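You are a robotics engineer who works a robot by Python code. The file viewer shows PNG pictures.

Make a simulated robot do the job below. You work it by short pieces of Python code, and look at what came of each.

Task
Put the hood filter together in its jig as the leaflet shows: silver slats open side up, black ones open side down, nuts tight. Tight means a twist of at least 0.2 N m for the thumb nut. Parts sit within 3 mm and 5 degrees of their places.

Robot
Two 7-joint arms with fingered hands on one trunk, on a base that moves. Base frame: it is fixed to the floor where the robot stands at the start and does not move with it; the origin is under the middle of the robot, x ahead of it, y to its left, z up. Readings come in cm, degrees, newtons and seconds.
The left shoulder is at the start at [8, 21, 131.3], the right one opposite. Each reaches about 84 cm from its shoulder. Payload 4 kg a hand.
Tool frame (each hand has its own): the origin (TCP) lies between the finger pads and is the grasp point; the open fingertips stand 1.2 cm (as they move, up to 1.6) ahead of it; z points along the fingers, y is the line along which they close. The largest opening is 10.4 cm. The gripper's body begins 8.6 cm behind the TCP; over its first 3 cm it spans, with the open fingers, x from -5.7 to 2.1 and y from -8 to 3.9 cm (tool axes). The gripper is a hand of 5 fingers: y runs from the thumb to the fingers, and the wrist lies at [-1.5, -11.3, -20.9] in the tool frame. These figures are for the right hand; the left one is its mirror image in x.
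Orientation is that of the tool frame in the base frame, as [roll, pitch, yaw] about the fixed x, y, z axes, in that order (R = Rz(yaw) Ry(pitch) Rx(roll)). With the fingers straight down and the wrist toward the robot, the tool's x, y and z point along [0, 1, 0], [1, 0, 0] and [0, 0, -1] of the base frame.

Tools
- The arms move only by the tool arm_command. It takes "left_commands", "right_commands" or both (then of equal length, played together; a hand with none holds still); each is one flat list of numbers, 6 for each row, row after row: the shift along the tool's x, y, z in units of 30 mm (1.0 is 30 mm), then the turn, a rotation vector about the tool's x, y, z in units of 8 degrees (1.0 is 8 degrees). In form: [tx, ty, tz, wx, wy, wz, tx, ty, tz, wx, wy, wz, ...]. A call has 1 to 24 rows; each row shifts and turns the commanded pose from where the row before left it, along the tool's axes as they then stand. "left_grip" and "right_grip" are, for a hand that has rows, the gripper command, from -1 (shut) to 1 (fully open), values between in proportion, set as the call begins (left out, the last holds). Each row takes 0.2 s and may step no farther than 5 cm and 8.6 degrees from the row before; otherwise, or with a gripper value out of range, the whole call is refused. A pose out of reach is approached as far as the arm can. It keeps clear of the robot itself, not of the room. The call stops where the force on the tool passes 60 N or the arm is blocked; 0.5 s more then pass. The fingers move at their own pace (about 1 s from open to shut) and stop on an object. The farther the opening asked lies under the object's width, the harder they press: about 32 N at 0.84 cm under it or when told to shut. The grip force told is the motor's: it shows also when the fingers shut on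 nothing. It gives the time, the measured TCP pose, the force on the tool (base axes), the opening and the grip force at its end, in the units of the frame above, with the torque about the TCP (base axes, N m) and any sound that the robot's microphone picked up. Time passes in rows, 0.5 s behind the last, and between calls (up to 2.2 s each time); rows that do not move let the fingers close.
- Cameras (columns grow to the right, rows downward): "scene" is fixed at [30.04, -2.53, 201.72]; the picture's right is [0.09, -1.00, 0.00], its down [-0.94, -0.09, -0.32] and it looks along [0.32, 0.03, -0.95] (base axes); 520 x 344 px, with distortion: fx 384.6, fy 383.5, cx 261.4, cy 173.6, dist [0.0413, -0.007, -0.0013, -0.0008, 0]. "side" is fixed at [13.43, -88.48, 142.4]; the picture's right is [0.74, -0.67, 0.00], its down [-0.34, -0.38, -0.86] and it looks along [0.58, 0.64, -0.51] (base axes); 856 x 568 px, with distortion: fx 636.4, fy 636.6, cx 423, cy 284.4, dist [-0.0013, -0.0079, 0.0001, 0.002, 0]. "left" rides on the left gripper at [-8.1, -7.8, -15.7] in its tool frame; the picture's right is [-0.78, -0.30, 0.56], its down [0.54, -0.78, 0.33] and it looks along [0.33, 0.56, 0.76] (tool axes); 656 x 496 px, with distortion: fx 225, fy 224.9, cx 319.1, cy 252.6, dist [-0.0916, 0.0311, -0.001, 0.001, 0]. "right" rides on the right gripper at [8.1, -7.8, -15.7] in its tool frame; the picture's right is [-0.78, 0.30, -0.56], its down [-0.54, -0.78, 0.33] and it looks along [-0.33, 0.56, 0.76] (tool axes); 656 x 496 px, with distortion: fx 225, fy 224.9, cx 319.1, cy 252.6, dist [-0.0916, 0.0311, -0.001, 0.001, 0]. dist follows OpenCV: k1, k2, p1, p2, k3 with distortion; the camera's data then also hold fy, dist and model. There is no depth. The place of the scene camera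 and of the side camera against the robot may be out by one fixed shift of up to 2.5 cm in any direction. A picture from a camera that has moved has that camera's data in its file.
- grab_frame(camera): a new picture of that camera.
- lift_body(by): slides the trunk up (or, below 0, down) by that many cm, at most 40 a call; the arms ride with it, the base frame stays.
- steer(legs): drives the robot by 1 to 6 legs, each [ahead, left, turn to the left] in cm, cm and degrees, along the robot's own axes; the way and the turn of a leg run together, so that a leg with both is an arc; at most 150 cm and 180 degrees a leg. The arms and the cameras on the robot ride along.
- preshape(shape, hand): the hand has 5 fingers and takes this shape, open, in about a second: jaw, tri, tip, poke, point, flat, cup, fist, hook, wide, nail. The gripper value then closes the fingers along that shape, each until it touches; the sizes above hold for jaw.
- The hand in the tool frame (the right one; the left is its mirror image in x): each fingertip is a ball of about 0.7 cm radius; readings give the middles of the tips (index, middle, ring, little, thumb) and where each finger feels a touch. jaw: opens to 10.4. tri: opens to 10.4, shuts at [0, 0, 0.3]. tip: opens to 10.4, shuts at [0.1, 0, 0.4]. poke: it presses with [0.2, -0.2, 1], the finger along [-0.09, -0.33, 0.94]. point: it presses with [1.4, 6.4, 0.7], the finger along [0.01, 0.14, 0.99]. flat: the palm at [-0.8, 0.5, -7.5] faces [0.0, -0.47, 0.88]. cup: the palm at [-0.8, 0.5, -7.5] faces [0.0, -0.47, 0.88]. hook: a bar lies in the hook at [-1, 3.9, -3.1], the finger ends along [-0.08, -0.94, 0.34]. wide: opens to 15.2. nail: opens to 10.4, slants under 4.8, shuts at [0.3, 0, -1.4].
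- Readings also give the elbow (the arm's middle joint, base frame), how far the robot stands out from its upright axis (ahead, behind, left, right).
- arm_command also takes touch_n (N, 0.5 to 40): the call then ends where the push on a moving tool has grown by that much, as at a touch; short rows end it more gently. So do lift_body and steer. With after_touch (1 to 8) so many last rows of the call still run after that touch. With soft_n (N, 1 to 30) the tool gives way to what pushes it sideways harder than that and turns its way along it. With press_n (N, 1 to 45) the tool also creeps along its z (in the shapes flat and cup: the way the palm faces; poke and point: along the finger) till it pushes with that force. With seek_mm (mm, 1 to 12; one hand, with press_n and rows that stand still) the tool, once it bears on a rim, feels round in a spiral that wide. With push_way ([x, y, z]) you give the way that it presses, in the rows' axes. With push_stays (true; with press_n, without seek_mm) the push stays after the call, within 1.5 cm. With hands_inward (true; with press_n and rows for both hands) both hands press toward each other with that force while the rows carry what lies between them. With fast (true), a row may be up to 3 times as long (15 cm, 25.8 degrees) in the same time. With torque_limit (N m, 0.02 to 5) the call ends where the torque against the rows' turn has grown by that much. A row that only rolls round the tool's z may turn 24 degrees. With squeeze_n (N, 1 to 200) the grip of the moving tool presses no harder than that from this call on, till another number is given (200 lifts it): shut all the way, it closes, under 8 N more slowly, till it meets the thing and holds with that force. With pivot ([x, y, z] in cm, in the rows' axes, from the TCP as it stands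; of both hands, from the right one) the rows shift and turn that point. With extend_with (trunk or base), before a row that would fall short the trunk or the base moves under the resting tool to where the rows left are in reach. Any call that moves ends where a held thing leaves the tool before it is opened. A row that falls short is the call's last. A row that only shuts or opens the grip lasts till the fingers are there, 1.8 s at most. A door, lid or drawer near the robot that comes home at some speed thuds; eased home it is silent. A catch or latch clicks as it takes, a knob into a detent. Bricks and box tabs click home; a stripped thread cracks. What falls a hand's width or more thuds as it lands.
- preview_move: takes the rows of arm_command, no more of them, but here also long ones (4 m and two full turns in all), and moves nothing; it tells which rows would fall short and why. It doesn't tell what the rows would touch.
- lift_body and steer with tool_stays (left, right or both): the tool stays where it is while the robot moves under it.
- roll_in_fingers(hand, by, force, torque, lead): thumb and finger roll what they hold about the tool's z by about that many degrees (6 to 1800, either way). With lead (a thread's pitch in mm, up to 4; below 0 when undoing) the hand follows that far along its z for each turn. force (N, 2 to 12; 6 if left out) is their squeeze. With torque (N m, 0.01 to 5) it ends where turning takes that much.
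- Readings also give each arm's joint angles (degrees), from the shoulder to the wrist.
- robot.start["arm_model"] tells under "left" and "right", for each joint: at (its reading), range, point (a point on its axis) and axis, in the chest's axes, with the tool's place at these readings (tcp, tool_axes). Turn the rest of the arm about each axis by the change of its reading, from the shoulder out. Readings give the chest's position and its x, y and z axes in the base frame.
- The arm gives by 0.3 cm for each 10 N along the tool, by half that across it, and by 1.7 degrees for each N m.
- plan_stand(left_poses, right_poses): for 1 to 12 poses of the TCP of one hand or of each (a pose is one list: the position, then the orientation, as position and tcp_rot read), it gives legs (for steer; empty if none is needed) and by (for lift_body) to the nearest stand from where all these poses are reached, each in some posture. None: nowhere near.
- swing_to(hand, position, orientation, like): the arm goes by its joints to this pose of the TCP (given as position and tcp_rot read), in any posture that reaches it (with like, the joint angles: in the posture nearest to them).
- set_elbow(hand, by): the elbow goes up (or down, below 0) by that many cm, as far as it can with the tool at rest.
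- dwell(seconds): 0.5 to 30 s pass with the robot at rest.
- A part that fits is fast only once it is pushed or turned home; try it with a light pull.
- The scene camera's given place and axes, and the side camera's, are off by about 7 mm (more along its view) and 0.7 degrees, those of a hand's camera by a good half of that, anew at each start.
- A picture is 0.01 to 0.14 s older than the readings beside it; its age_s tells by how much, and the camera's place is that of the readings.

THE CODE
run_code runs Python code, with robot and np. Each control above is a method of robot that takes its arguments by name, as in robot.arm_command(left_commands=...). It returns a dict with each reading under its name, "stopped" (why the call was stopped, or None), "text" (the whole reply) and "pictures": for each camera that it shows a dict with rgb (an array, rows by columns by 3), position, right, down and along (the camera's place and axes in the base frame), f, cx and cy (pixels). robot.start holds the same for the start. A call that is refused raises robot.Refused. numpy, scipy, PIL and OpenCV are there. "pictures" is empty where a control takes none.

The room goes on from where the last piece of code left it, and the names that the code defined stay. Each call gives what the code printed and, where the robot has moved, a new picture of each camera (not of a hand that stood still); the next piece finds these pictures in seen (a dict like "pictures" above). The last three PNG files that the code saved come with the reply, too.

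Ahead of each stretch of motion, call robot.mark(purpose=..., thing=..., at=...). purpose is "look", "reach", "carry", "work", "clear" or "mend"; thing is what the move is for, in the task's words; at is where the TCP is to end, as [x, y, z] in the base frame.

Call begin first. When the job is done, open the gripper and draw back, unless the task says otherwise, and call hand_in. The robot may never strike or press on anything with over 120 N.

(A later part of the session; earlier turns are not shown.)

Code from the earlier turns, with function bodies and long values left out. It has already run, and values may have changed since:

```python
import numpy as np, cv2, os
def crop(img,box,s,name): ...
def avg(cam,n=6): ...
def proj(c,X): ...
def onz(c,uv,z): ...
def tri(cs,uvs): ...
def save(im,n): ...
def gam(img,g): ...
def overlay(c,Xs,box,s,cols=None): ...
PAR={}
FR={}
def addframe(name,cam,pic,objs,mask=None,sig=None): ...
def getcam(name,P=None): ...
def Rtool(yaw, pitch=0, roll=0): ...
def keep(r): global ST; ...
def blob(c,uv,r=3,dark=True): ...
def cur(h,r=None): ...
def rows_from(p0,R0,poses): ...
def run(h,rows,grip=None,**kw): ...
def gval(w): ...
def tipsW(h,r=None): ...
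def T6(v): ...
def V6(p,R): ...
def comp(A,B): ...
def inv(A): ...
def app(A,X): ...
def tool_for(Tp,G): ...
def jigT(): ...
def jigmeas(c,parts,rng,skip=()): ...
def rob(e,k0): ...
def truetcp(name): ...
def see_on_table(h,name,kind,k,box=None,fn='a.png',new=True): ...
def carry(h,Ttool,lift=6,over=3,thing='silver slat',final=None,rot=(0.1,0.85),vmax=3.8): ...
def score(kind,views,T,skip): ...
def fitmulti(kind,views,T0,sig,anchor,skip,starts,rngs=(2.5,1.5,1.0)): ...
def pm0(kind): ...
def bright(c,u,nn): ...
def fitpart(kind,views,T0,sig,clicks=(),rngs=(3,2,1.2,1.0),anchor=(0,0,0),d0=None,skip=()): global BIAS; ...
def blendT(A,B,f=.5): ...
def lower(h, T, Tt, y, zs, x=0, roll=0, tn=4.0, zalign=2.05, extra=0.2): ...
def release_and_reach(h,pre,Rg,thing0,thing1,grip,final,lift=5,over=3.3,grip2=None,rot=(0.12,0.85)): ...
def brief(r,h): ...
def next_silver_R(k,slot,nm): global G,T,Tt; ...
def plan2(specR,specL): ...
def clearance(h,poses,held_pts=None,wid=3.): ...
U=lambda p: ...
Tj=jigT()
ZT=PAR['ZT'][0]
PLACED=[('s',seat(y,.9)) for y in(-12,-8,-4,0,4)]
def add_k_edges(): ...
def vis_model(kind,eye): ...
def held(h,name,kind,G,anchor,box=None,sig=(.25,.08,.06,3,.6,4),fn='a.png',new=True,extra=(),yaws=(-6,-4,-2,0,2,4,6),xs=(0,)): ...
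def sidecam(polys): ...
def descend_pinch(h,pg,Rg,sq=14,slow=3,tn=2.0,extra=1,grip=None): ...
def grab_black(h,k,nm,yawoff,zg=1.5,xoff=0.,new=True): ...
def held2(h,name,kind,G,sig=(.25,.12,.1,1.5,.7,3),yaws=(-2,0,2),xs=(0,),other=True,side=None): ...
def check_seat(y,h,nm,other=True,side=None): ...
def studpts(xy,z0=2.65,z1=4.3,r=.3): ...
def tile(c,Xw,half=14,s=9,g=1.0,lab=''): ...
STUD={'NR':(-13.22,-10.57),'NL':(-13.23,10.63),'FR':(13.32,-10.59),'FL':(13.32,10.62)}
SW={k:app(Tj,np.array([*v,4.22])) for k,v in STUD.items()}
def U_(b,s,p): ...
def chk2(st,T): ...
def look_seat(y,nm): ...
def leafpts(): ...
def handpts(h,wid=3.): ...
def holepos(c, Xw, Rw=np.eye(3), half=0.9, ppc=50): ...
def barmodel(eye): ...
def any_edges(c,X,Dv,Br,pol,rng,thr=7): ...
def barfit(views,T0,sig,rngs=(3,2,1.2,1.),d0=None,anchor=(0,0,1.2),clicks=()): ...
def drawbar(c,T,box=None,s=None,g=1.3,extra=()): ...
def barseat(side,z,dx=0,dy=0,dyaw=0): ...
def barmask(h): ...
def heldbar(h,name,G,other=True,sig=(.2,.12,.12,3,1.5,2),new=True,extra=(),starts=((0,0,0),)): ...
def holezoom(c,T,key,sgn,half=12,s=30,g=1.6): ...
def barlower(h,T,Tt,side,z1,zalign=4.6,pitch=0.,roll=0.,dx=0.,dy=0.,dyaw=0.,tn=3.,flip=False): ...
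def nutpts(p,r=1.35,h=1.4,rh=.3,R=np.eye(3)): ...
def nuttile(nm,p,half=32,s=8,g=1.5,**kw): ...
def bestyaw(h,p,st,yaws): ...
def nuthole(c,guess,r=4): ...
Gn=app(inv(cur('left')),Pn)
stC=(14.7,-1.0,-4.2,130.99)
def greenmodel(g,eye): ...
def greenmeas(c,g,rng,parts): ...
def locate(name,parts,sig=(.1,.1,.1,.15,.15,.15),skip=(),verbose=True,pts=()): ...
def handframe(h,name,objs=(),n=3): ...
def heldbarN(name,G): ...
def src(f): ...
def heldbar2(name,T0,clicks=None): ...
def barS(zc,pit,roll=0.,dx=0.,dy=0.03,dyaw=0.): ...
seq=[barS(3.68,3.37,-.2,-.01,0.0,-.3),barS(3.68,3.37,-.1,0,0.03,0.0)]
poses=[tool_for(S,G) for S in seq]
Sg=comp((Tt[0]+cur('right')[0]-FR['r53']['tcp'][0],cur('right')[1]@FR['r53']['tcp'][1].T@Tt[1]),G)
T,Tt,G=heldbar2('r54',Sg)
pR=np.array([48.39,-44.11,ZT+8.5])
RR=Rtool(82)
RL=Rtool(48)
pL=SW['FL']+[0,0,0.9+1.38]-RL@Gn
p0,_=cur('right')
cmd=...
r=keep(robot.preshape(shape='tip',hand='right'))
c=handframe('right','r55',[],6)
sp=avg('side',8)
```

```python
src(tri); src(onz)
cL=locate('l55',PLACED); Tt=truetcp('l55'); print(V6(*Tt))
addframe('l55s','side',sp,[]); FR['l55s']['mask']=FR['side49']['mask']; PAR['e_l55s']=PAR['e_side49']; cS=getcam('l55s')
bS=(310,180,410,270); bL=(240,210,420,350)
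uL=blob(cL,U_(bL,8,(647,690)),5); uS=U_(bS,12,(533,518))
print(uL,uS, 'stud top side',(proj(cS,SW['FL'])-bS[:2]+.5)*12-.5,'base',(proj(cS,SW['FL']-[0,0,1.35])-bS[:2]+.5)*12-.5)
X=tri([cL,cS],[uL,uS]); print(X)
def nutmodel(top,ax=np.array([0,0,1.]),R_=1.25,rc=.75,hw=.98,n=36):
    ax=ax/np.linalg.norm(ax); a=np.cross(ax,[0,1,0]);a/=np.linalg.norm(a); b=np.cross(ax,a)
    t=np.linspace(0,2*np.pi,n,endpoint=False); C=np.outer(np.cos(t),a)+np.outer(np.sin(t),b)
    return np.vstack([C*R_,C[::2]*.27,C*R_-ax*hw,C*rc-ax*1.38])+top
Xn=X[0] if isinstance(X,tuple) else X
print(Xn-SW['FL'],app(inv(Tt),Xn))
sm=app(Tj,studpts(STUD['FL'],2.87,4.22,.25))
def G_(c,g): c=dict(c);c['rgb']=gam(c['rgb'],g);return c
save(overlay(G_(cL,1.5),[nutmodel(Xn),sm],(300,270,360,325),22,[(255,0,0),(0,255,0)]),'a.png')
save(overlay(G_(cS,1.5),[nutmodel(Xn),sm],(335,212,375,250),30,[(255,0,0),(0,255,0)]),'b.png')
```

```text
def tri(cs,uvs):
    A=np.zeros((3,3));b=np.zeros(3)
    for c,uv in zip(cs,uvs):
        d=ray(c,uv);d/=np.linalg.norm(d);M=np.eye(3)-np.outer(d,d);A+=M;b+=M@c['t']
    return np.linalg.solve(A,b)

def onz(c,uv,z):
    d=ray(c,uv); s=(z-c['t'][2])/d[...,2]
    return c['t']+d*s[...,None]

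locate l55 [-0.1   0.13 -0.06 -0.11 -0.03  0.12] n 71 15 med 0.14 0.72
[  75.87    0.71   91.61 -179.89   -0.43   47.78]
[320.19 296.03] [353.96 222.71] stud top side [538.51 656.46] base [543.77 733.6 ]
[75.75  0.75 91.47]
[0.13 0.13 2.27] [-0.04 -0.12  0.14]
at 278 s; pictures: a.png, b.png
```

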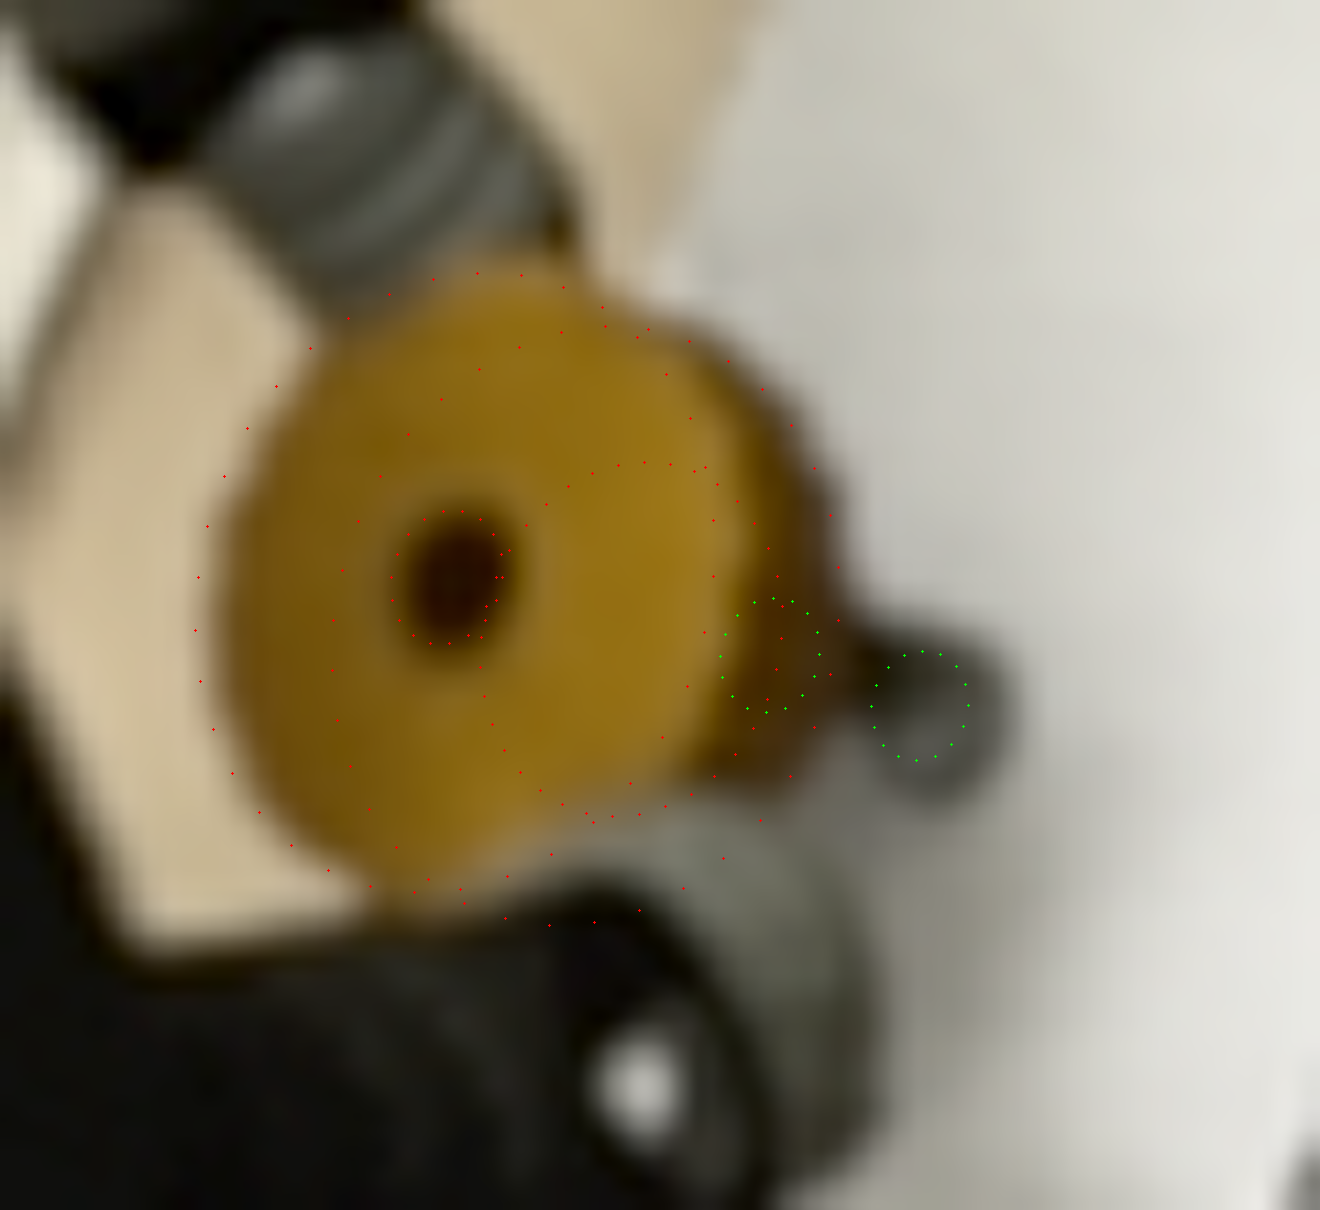

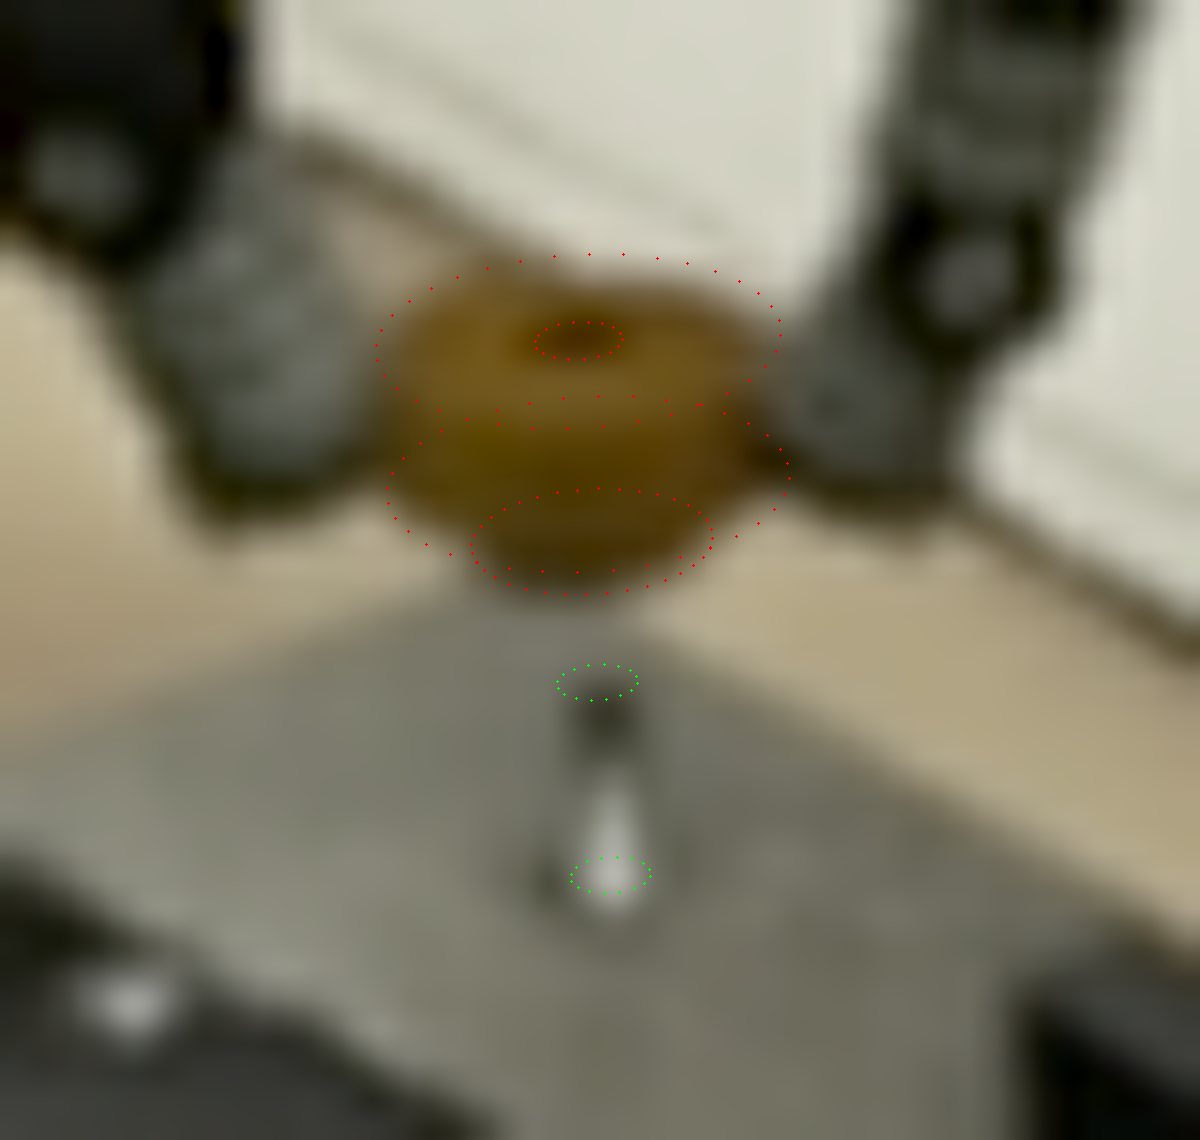

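```python
def nutdown(h,Tt,Xn,key,depth=0.5,tn=2.0,dxy=(0,0)):
    # Xn: measured top-hole centre; go over the stud and sink till touch
    Gl=app(inv(Tt),Xn); yaw=V6(*Tt)[5]; R1=Rtool(yaw)
    tgt=SW[key]+[dxy[0],dxy[1],0]; z0=Xn[2]; z1=SW[key][2]+1.38-depth
    zs=[]; z=z0
    while z>z1+1e-6:
        z-=0.2 if z>SW[key][2]+1.38+0.45 else 0.1; zs.append(z)
    poses=[]
    for i,z in enumerate(zs):
        f=min(1,(i+1)/2); R=blendT(Tt,(Tt[0],R1),f)[1]; X=np.r_[Xn[:2]+(tgt[:2]-Xn[:2])*f,z]; poses.append((X-R@Gl,R))
    robot.mark(purpose='carry',thing='thumb nut',at=poses[-1][0].round(1).tolist())
    return run(h,rows_from(Tt[0],Tt[1],poses),touch_n=tn)
p_before=cur('left')[0]
r=nutdown('left',Tt,Xn-[0,0.01,0],'FL',depth=0.6,dxy=(0.01,0.01))
print(cur('left')[0]-p_before)
def nutview(h,name,key,u0=None,pl=True):
    handframe(h,name,[],8); c=locate(name,PLACED); Tt=truetcp(name)
    sp=avg('side',8); addframe(name+'s','side',sp,[]); FR[name+'s']['mask']=FR['side49']['mask']; PAR['e_'+name+'s']=PAR['e_side49']; cS=getcam(name+'s')
    return c,cS,Tt
def nutshow(c,cS,Xn,key,ax=np.array([0,0,1.])):
    sm=app(Tj,studpts(STUD[key],2.87,4.22,.25)); ims=[]
    for cc,half,s in((c,28,16),(cS,16,28)):
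        u=proj(cc,Xn-[0,0,.8]).round().astype(int); box=(u[0]-half,u[1]-half,u[0]+half,u[1]+half)
        im=overlay(G_(cc,1.6),[],box,s)
        for X,col in((nutmodel(Xn,ax,1.2),(255,0,0)),(sm,(0,255,0))):
            for q in (proj(cc,X)-box[:2]+.5)*s-.5: cv2.circle(im,(int(round(q[0])),int(round(q[1]))),2,col,-1)
        ims.append(im); print(box,s)
    return np.hstack(ims)
Gl=app(inv(Tt),Xn)
cL,cS,Tt=nutview('left','l56','FL'); Xg=app(Tt,Gl); print(V6(*Tt),Xg-SW['FL'])
save(nutshow(cL,cS,Xg,'FL'),'a.png')
```

```text
t 280.5 left [75.77  0.23 89.97] [179.9, 0.4, 47.8] F [0.3, 0.3, -0.5] w 1.77 gf 7.0 q [ 20  46 -59  62  45 -53 -11] | stop: 
      ['left_touch: [[-0.11, 1.1, 0.5], -, -, -, [-0.05, -1.48, 0.26]]']
[-0.09 -0.27 -1.58]
locate l56 [-0.02 -0.01 -0.02  0.    0.02  0.03] n 68 11 med 0.11 0.94
[ 75.77   0.23  89.99 179.92   0.39  47.77] [ 0.03 -0.35  0.65]
(np.int64(298), np.int64(267), np.int64(354), np.int64(323)) 16
(np.int64(340), np.int64(220), np.int64(372), np.int64(252)) 28
at 281 s; pictures: scene, left, side, a.png
```

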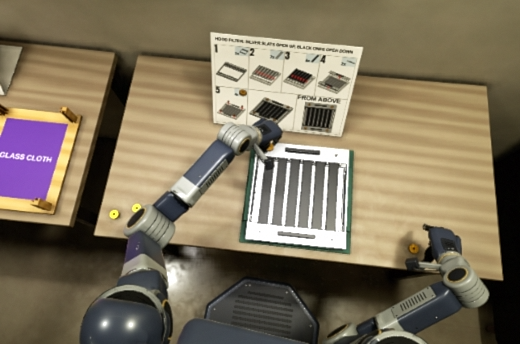

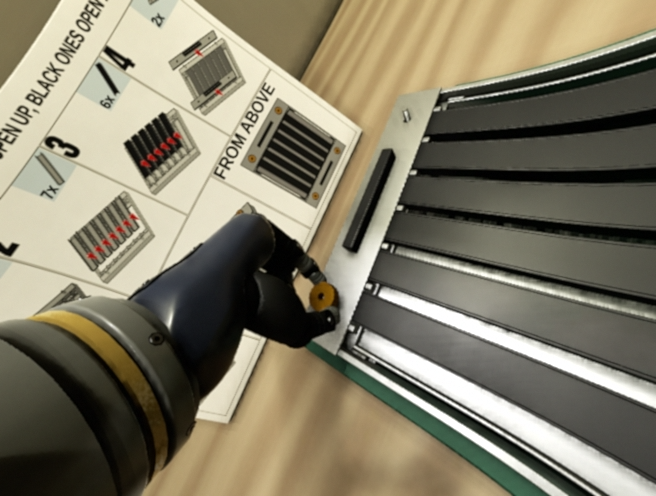

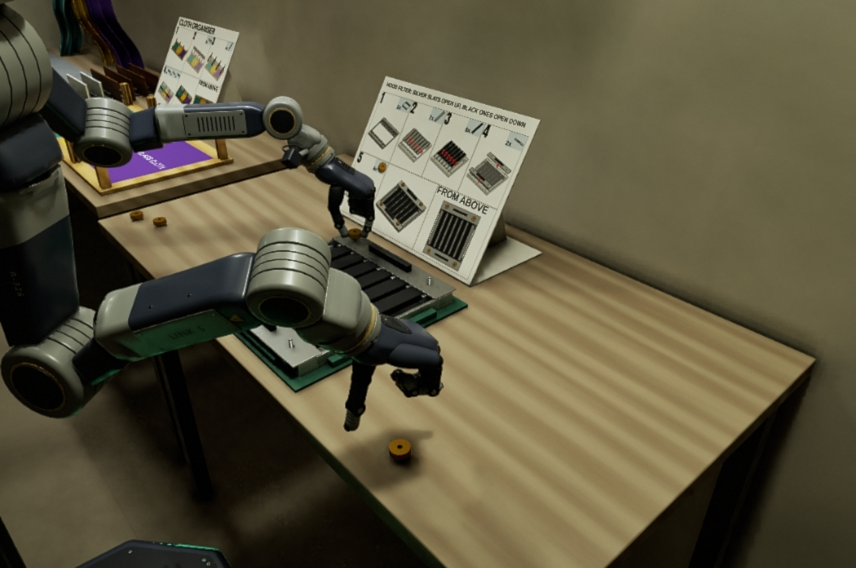

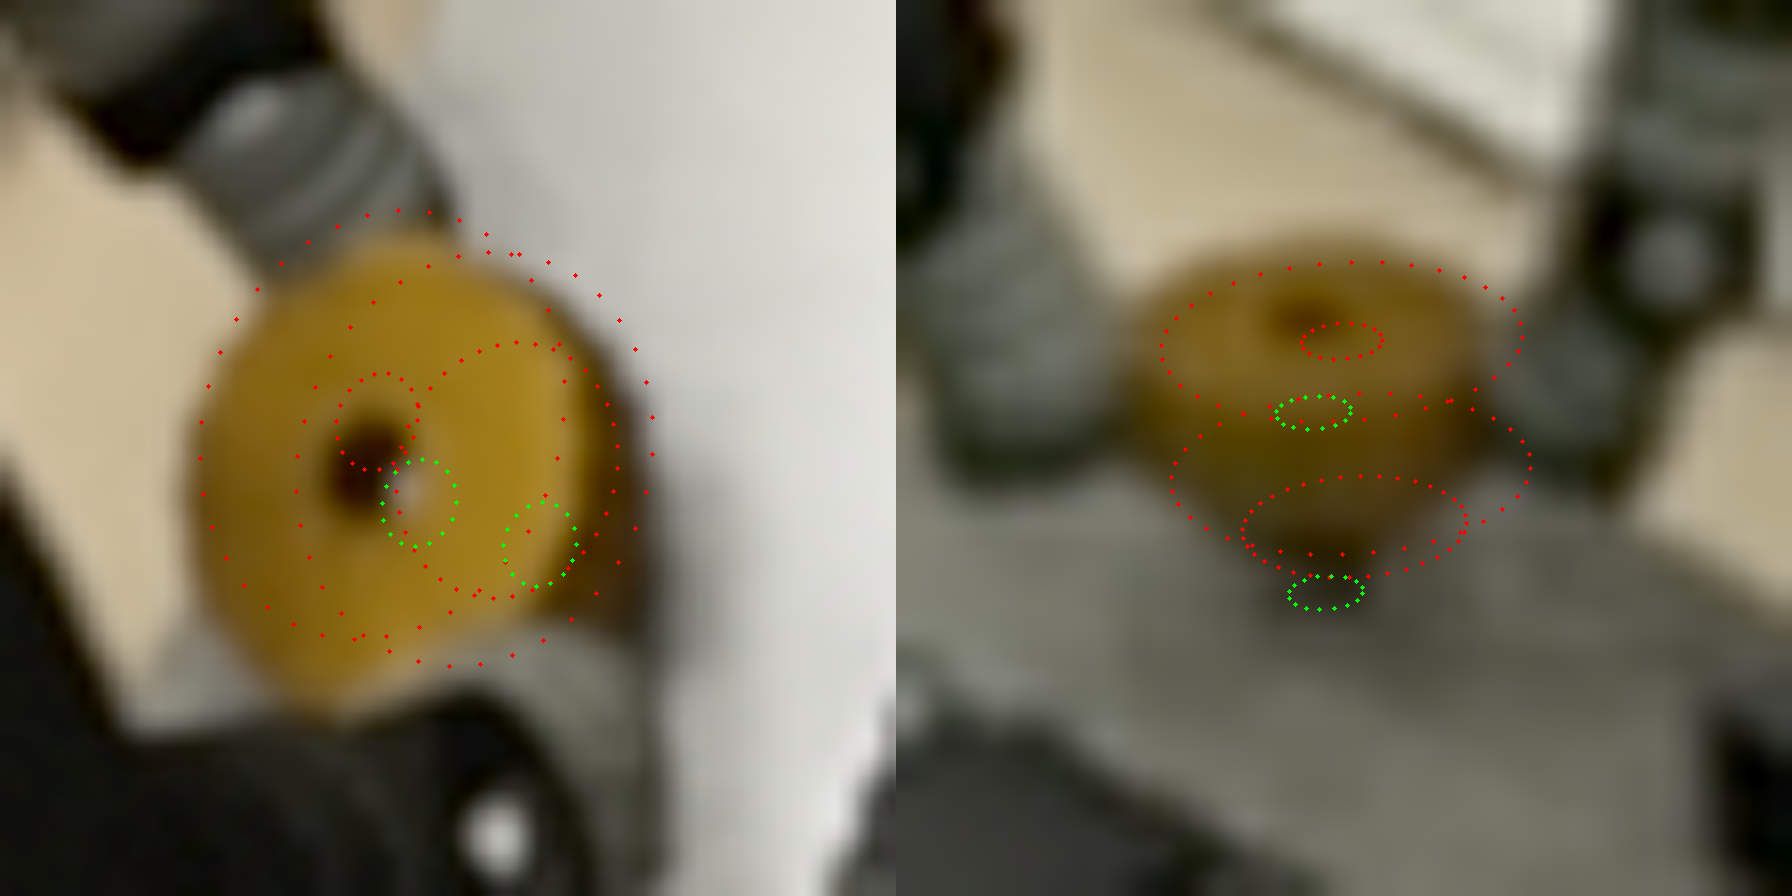

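```python
uL=blob(cL,np.array([320.5,295.8]),5); uS=U_((340,220),28,(1305-896,318))
Xn=tri([cL,cS],[uL,uS]); print(Xn-SW['FL'])
p_before=cur('left')[0]
robot.mark(purpose='carry',thing='thumb nut',at=(p_before-[0,0,.6]).round(1).tolist())
r=run('left',[0,0,0.08/3,0,0,0]*9,touch_n=2.0); print(cur('left')[0]-p_before)
cL,cS,Tt=nutview('left','l57','FL'); Xg=Xn+[0,0,cur('left')[0][2]-p_before[2]]; print(V6(*Tt),Xg-SW['FL'])
save(nutshow(cL,cS,Xg,'FL'),'a.png')
```

```text
[-0.06 -0.07  0.75]
t 282.2 left [75.68  0.21 89.71] [179.9, 0.4, 47.8] F [1.4, -0.3, 0.1] w 1.74 gf 6.5 q [ 20  46 -59  62  45 -53 -11] | stop: stopped in row 6 (left hand): the force on the tool changed by as much as was asked; the commanded pose now li
      ['left_touch: [[-0.04, 1.04, 0.5], -, -, -, [-0.02, -1.44, 0.27]]']
[-0.09 -0.02 -0.26]
locate l57 [-0.14  0.09 -0.13 -0.   -0.03  0.09] n 68 7 med 0.11 0.95
[ 75.69   0.36  89.86 179.92   0.33  47.74] [-0.06 -0.07  0.49]
(np.int64(296), np.int64(269), np.int64(352), np.int64(325)) 16
(np.int64(338), np.int64(220), np.int64(370), np.int64(252)) 28
at 282 s; pictures: scene, side, a.png
```

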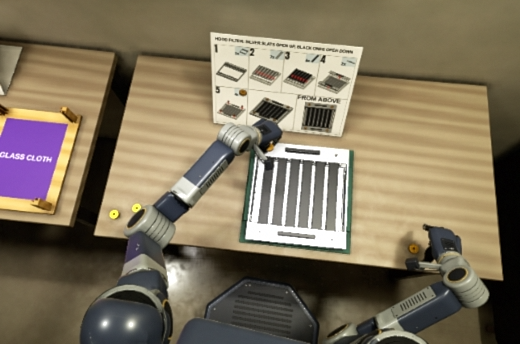

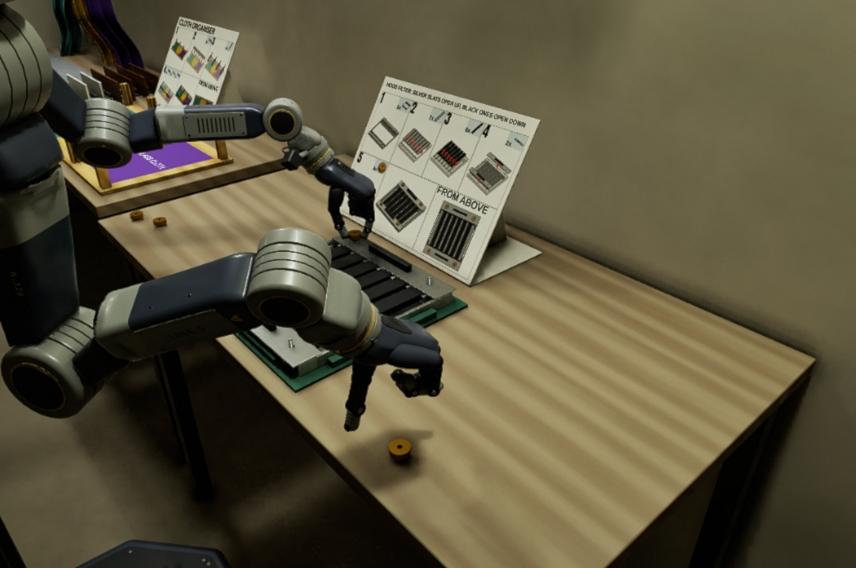

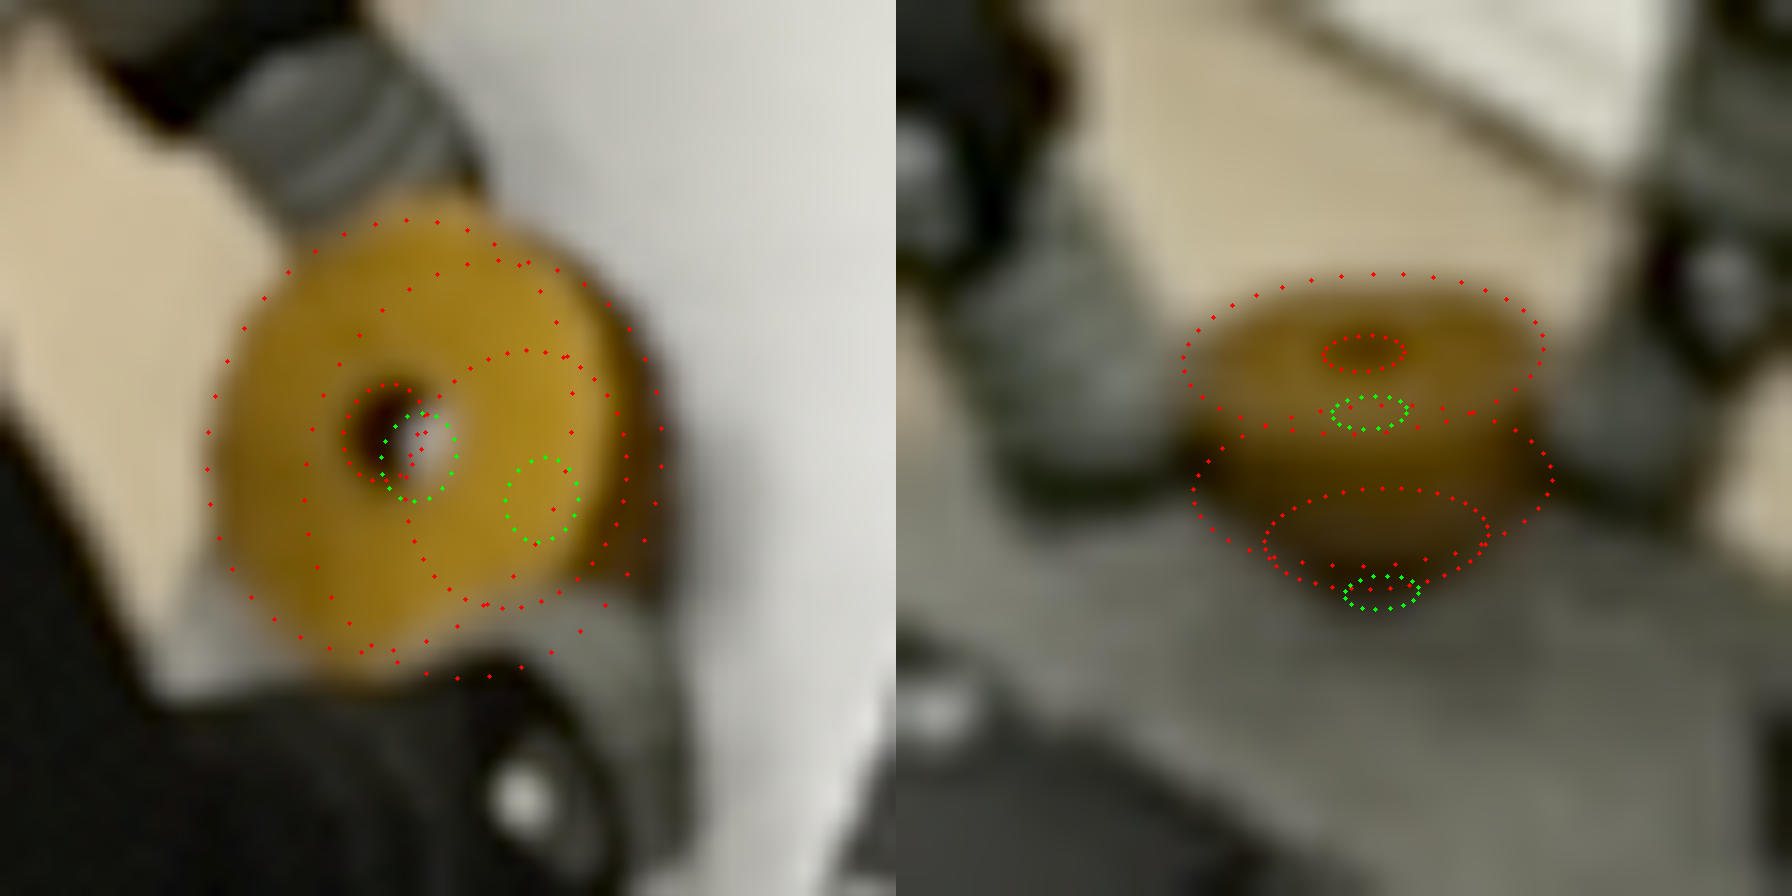

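```python
robot.mark(purpose='work',thing='thumb nut',at=[75.7,0.3,89.3])
r=keep(robot.roll_in_fingers(hand='left',by=360,force=6,torque=0.27,lead=1.0)); print(r['text'])
cL,cS,Tt=nutview('left','l58','FL'); print(V6(*Tt))
save(nutshow(cL,cS,SW['FL']+[0,0,.49],'FL'),'a.png')
```

```text
t: 304.7
left_position: [75.57, 0.36, 89.8]
left_tcp_rot: [179.9, 0.4, 47.8]
left_wrist_force: [0.2, -0.3, 0.4]
left_wrist_torque: [0.0, -0.03, -0.03]
left_grip_width: 2.47
left_gripper_force: 0.0
left_shape: tip
left_fingertips: [[-0.12, 2.0, 0.45], [0.76, -0.37, -5.09], [2.43, -0.46, -5.9], [3.62, -0.59, -6.54], [-0.02, -2.44, 0.31]]
left_joint angles: [20.0, 45.9, -59.3, 61.6, 45.1, -52.9, -11.0]
left_elbow: [43.72, 26.63, 109.41]
right_position: [48.37, -43.98, 93.56]
right_tcp_rot: [179.7, -0.1, 81.8]
right_wrist_force: [-0.2, -0.5, 0.9]
right_wrist_torque: [-0.02, -0.01, 0.0]
right_grip_width: 10.02
right_gripper_force: 0.1
right_shape: tip
right_fingertips: [[0.01, 5.46, 0.4], [-0.89, -0.4, -4.67], [-2.56, -0.67, -5.45], [-3.69, -0.81, -6.22], [0.03, -5.86, 0.19]]
right_joint angles: [41.5, 3.3, 8.7, 109.6, 25.7, -85.7, -42.0]
right_elbow: [21.01, -21.71, 101.05]
trunk travel left (down, up): [-68.6, 15.4]
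robot x, y, heading: [14.7, -0.99, -4.2]
stands out: [66.4, 27.0, 37.3, 47.0]
chest position: [14.84, -0.93, 130.98]
chest axes: [[0.9972, -0.0744, -0.0022], [0.0744, 0.9972, 0.0004], [0.0022, -0.0006, 1.0]]
fingers rolled: 358.0
strokes: 11
locate l58 [-0.09  0.04 -0.09  0.01  0.    0.06] n 65 13 med 0.11 0.87
[ 75.57   0.44  89.91 179.92   0.37  47.75]
(np.int64(297), np.int64(270), np.int64(353), np.int64(326)) 16
(np.int64(339), np.int64(220), np.int64(371), np.int64(252)) 28
at 305 s; pictures: scene, left, side, a.png
```

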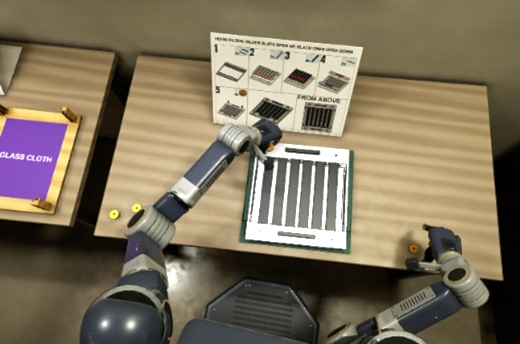

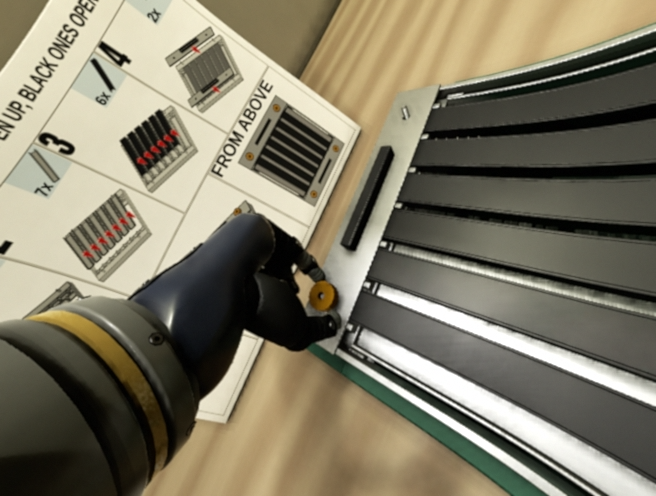

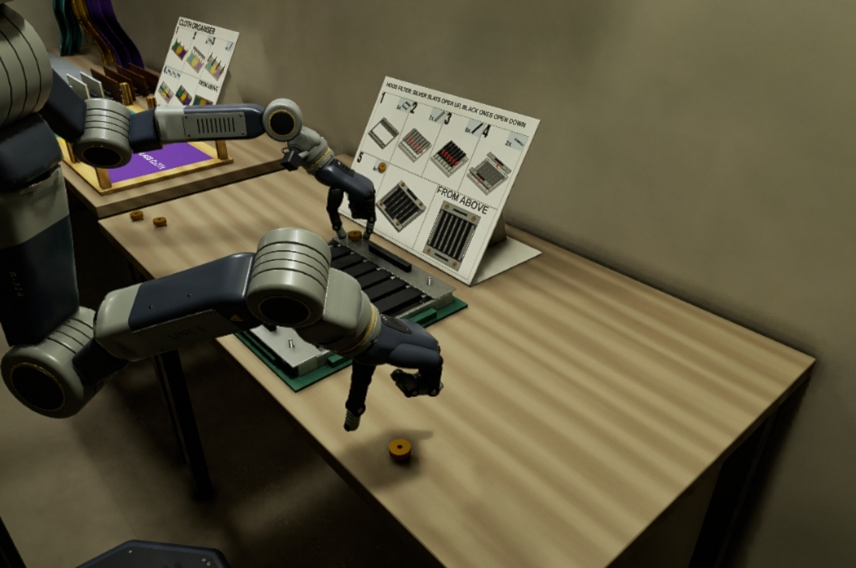

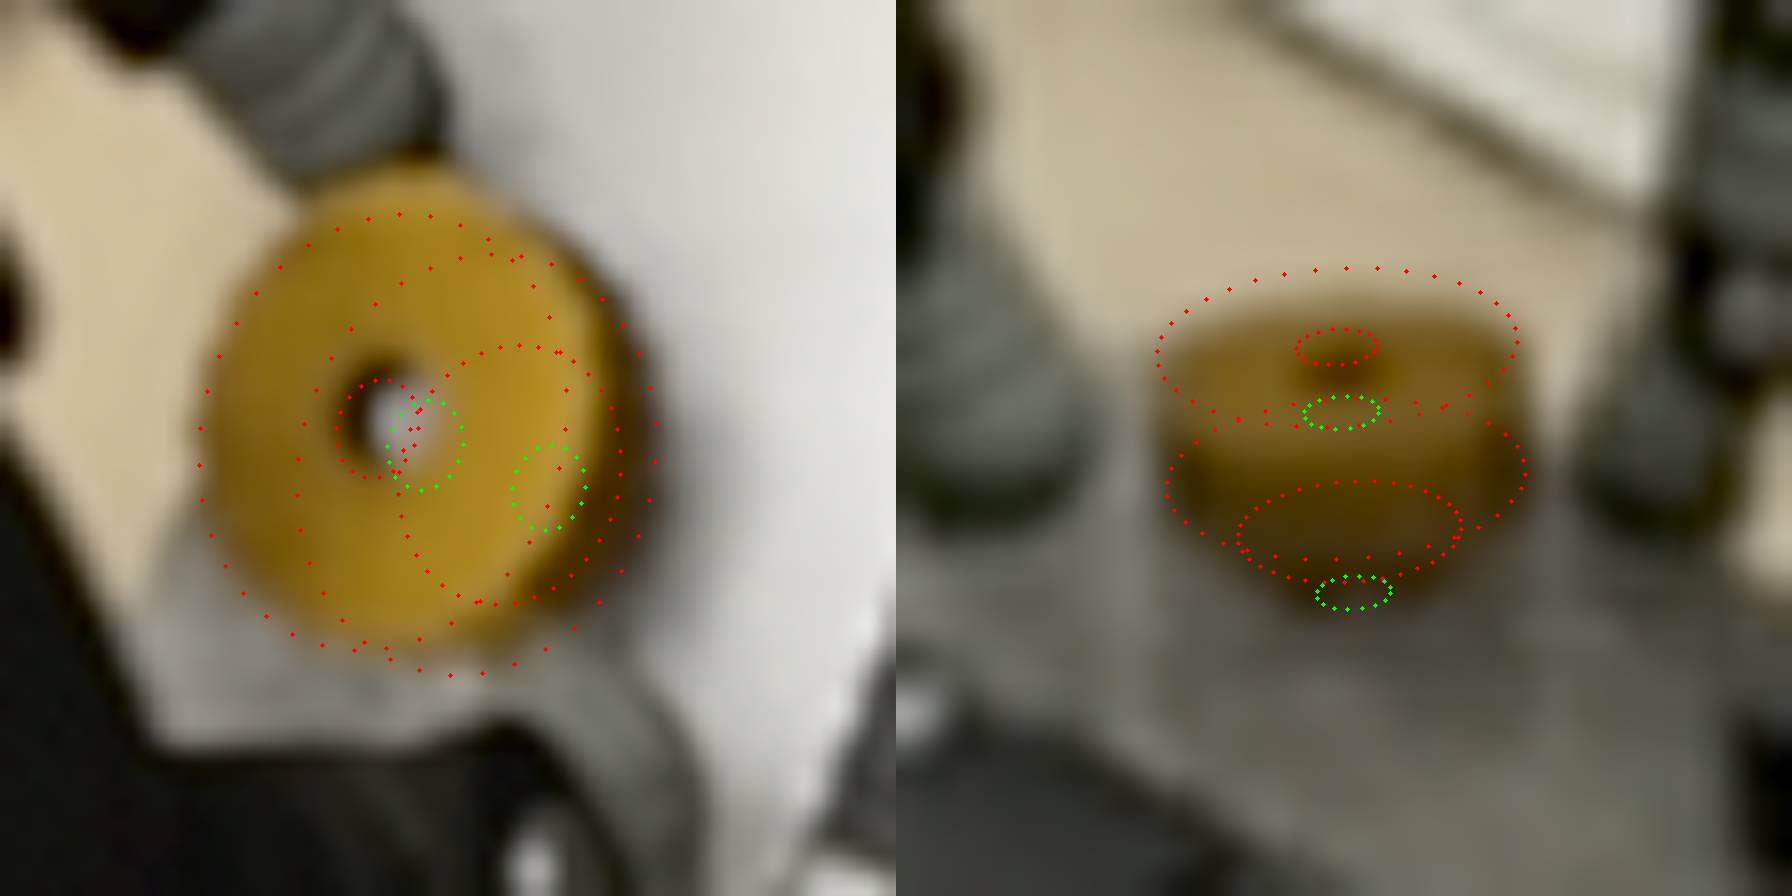

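```python
def rollrep(r,h):
    print([l for l in r['text'].split('\n') if not l.startswith(('left_','right_','trunk','robot x','stands','chest'))], r[h+'_position'], r[h+'_tcp_rot'], r[h+'_wrist_force'], r[h+'_wrist_torque'], r[h+'_grip_width'])
robot.mark(purpose='work',thing='thumb nut',at=[75.6,0.3,89.3])
r=keep(robot.roll_in_fingers(hand='left',by=1000,force=6,torque=0.27,lead=1.6)); rollrep(r,'left')
cL,cS,Tt=nutview('left','l59','FL'); print(V6(*Tt))
save(nutshow(cL,cS,SW['FL']+[0,0,.05],'FL'),'a.png')
```

```text
['t: 375.0', 'fingers rolled: 1000.0', 'strokes: 26'] [75.7, 0.24, 89.25] [179.6, 0.6, 40.5] [0.4, 0.6, 5.0] [0.09, 0.06, -0.06] 2.98
locate l59 [-0.07  0.06 -0.08 -0.06 -0.03 -0.01] n 68 6 med 0.14 1.01
[ 75.71   0.36  89.33 179.63   0.56  40.55]
(np.int64(294), np.int64(270), np.int64(350), np.int64(326)) 16
(np.int64(339), np.int64(222), np.int64(371), np.int64(254)) 28
at 375 s; pictures: scene, left, side, a.png
```

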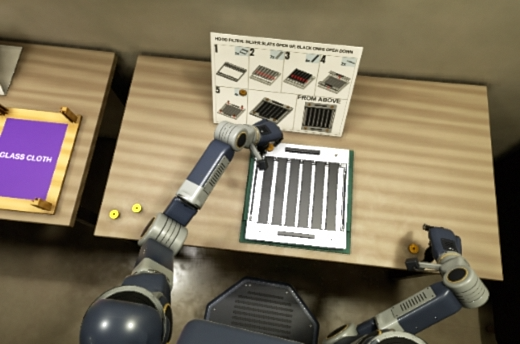

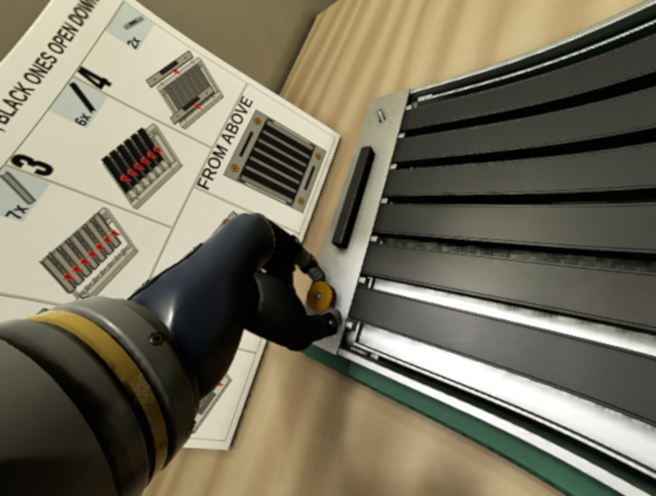

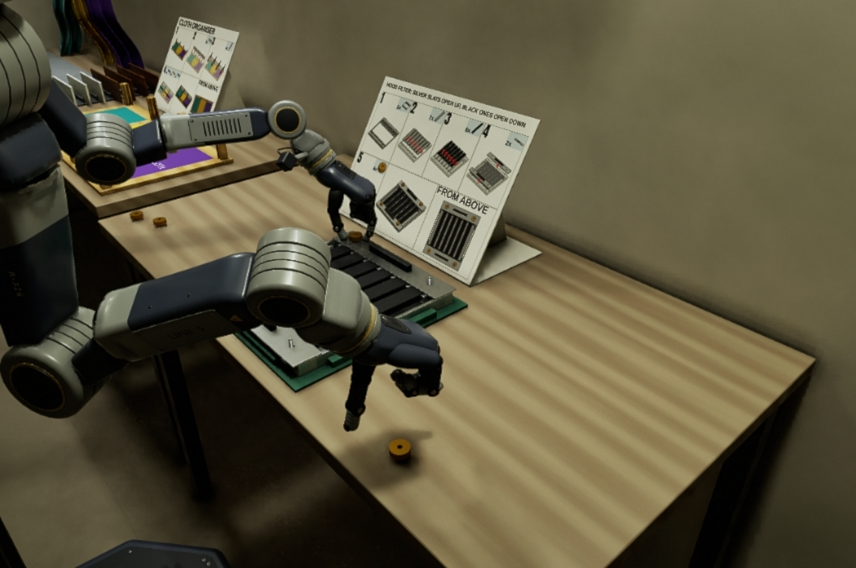

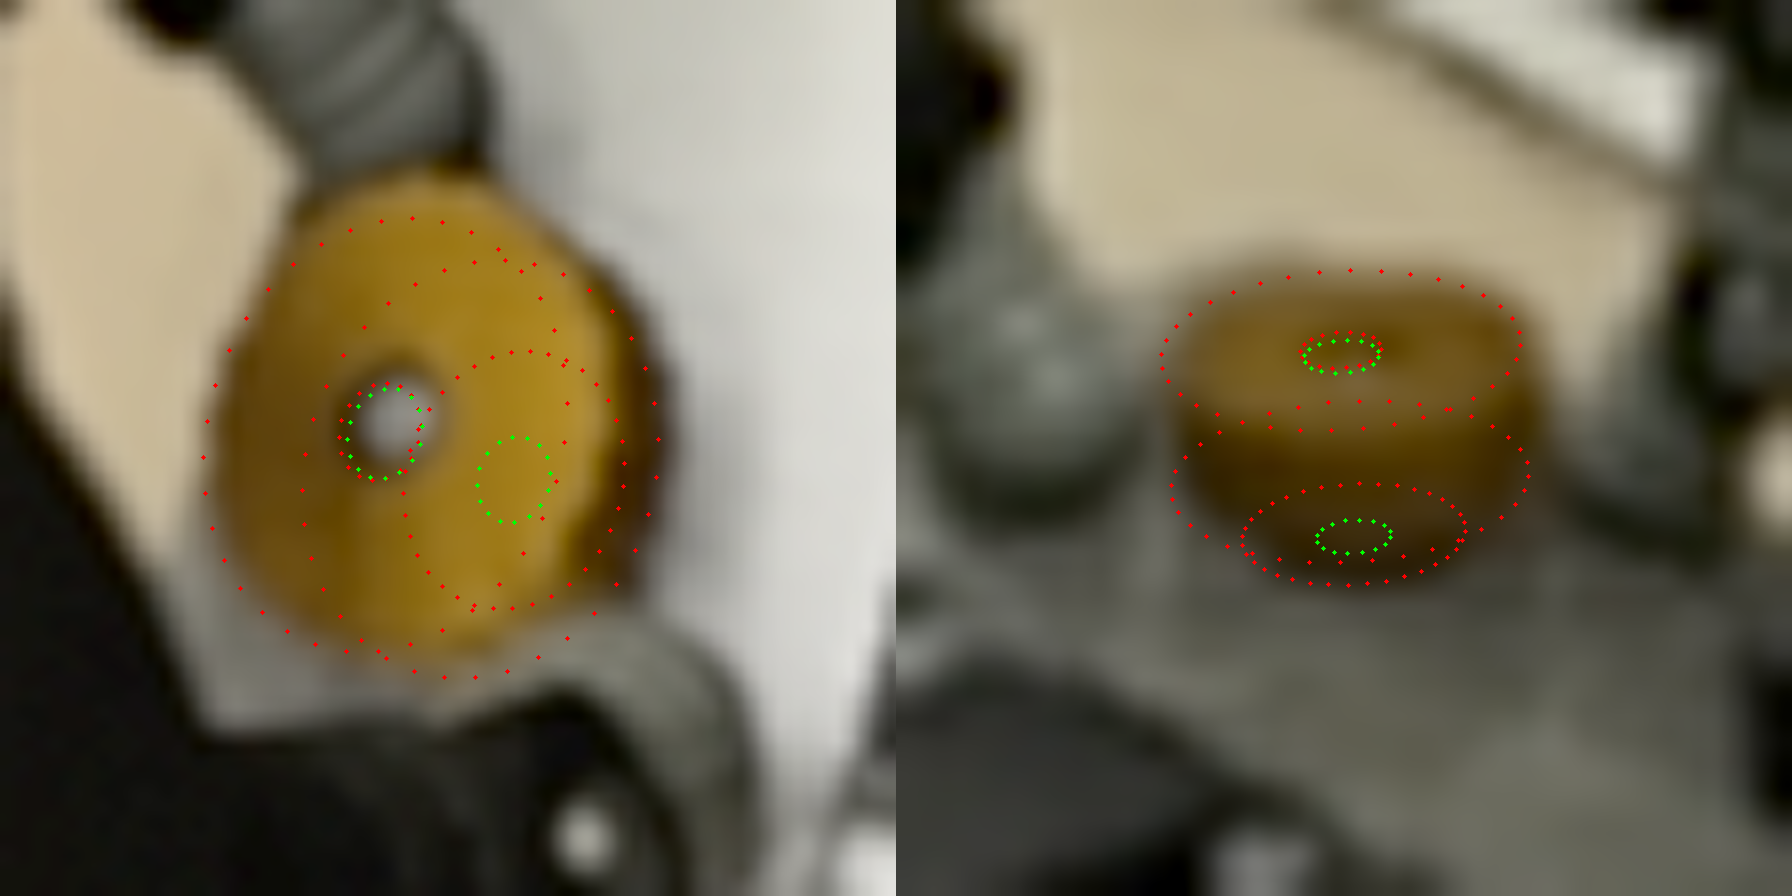

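```python
print(r['text']); print(r['stopped']); print(tipsW('left'))
crop(gam(cS['rgb'],1.5),(325,205,385,260),20,'a.png')
crop(gam(cL['rgb'],1.4),(270,240,370,350),12,'b.png')
```

```text
t: 375.0
left_position: [75.7, 0.24, 89.25]
left_tcp_rot: [179.6, 0.6, 40.5]
left_wrist_force: [0.4, 0.6, 5.0]
left_mean force: [-1.23, -0.72, 4.06]
left_wrist_torque: [0.09, 0.06, -0.06]
left_grip_width: 2.98
left_gripper_force: 0.1
left_shape: tip
left_fingertips: [[-0.14, 2.06, 0.43], [0.91, -0.33, -5.8], [2.42, -0.37, -6.55], [3.7, -0.61, -7.09], [-0.29, -2.23, 0.39]]
left_touch: [[-0.34, 2.14, 1.21], -, -, -, [-0.58, -2.48, 1.15]]
left_joint angles: [13.4, 41.9, -42.1, 57.6, 44.3, -57.6, -29.0]
left_elbow: [42.37, 23.57, 107.9]
right_position: [48.35, -43.96, 93.56]
right_tcp_rot: [179.7, -0.1, 81.8]
right_wrist_force: [0.2, -0.7, 0.8]
right_mean force: [0.18, 0.02, 0.03]
right_wrist_torque: [0.02, -0.02, -0.04]
right_grip_width: 10.02
right_gripper_force: 0.0
right_shape: tip
right_fingertips: [[0.01, 5.46, 0.4], [-0.89, -0.4, -4.67], [-2.56, -0.67, -5.45], [-3.57, -0.81, -6.17], [0.03, -5.86, 0.19]]
right_joint angles: [41.4, 3.3, 8.7, 109.5, 25.6, -85.6, -42.0]
right_elbow: [21.01, -21.71, 101.05]
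trunk travel left (down, up): [-68.6, 15.4]
robot x, y, heading: [14.71, -0.99, -4.2]
stands out: [66.9, 27.0, 33.8, 47.0]
chest position: [14.83, -1.0, 131.19]
chest axes: [[0.9972, -0.0744, -0.0017], [0.0744, 0.9972, 0.0003], [0.0017, -0.0005, 1.0]]
fingers rolled: 1000.0
strokes: 26
None
[[76.93 -1.42 88.84]
 [76.2   1.15 95.04]
 [77.32  2.17 95.77]
 [78.14  3.19 96.3 ]
 [74.03  1.74 88.85]]
at 375 s; pictures: a.png, b.png
```

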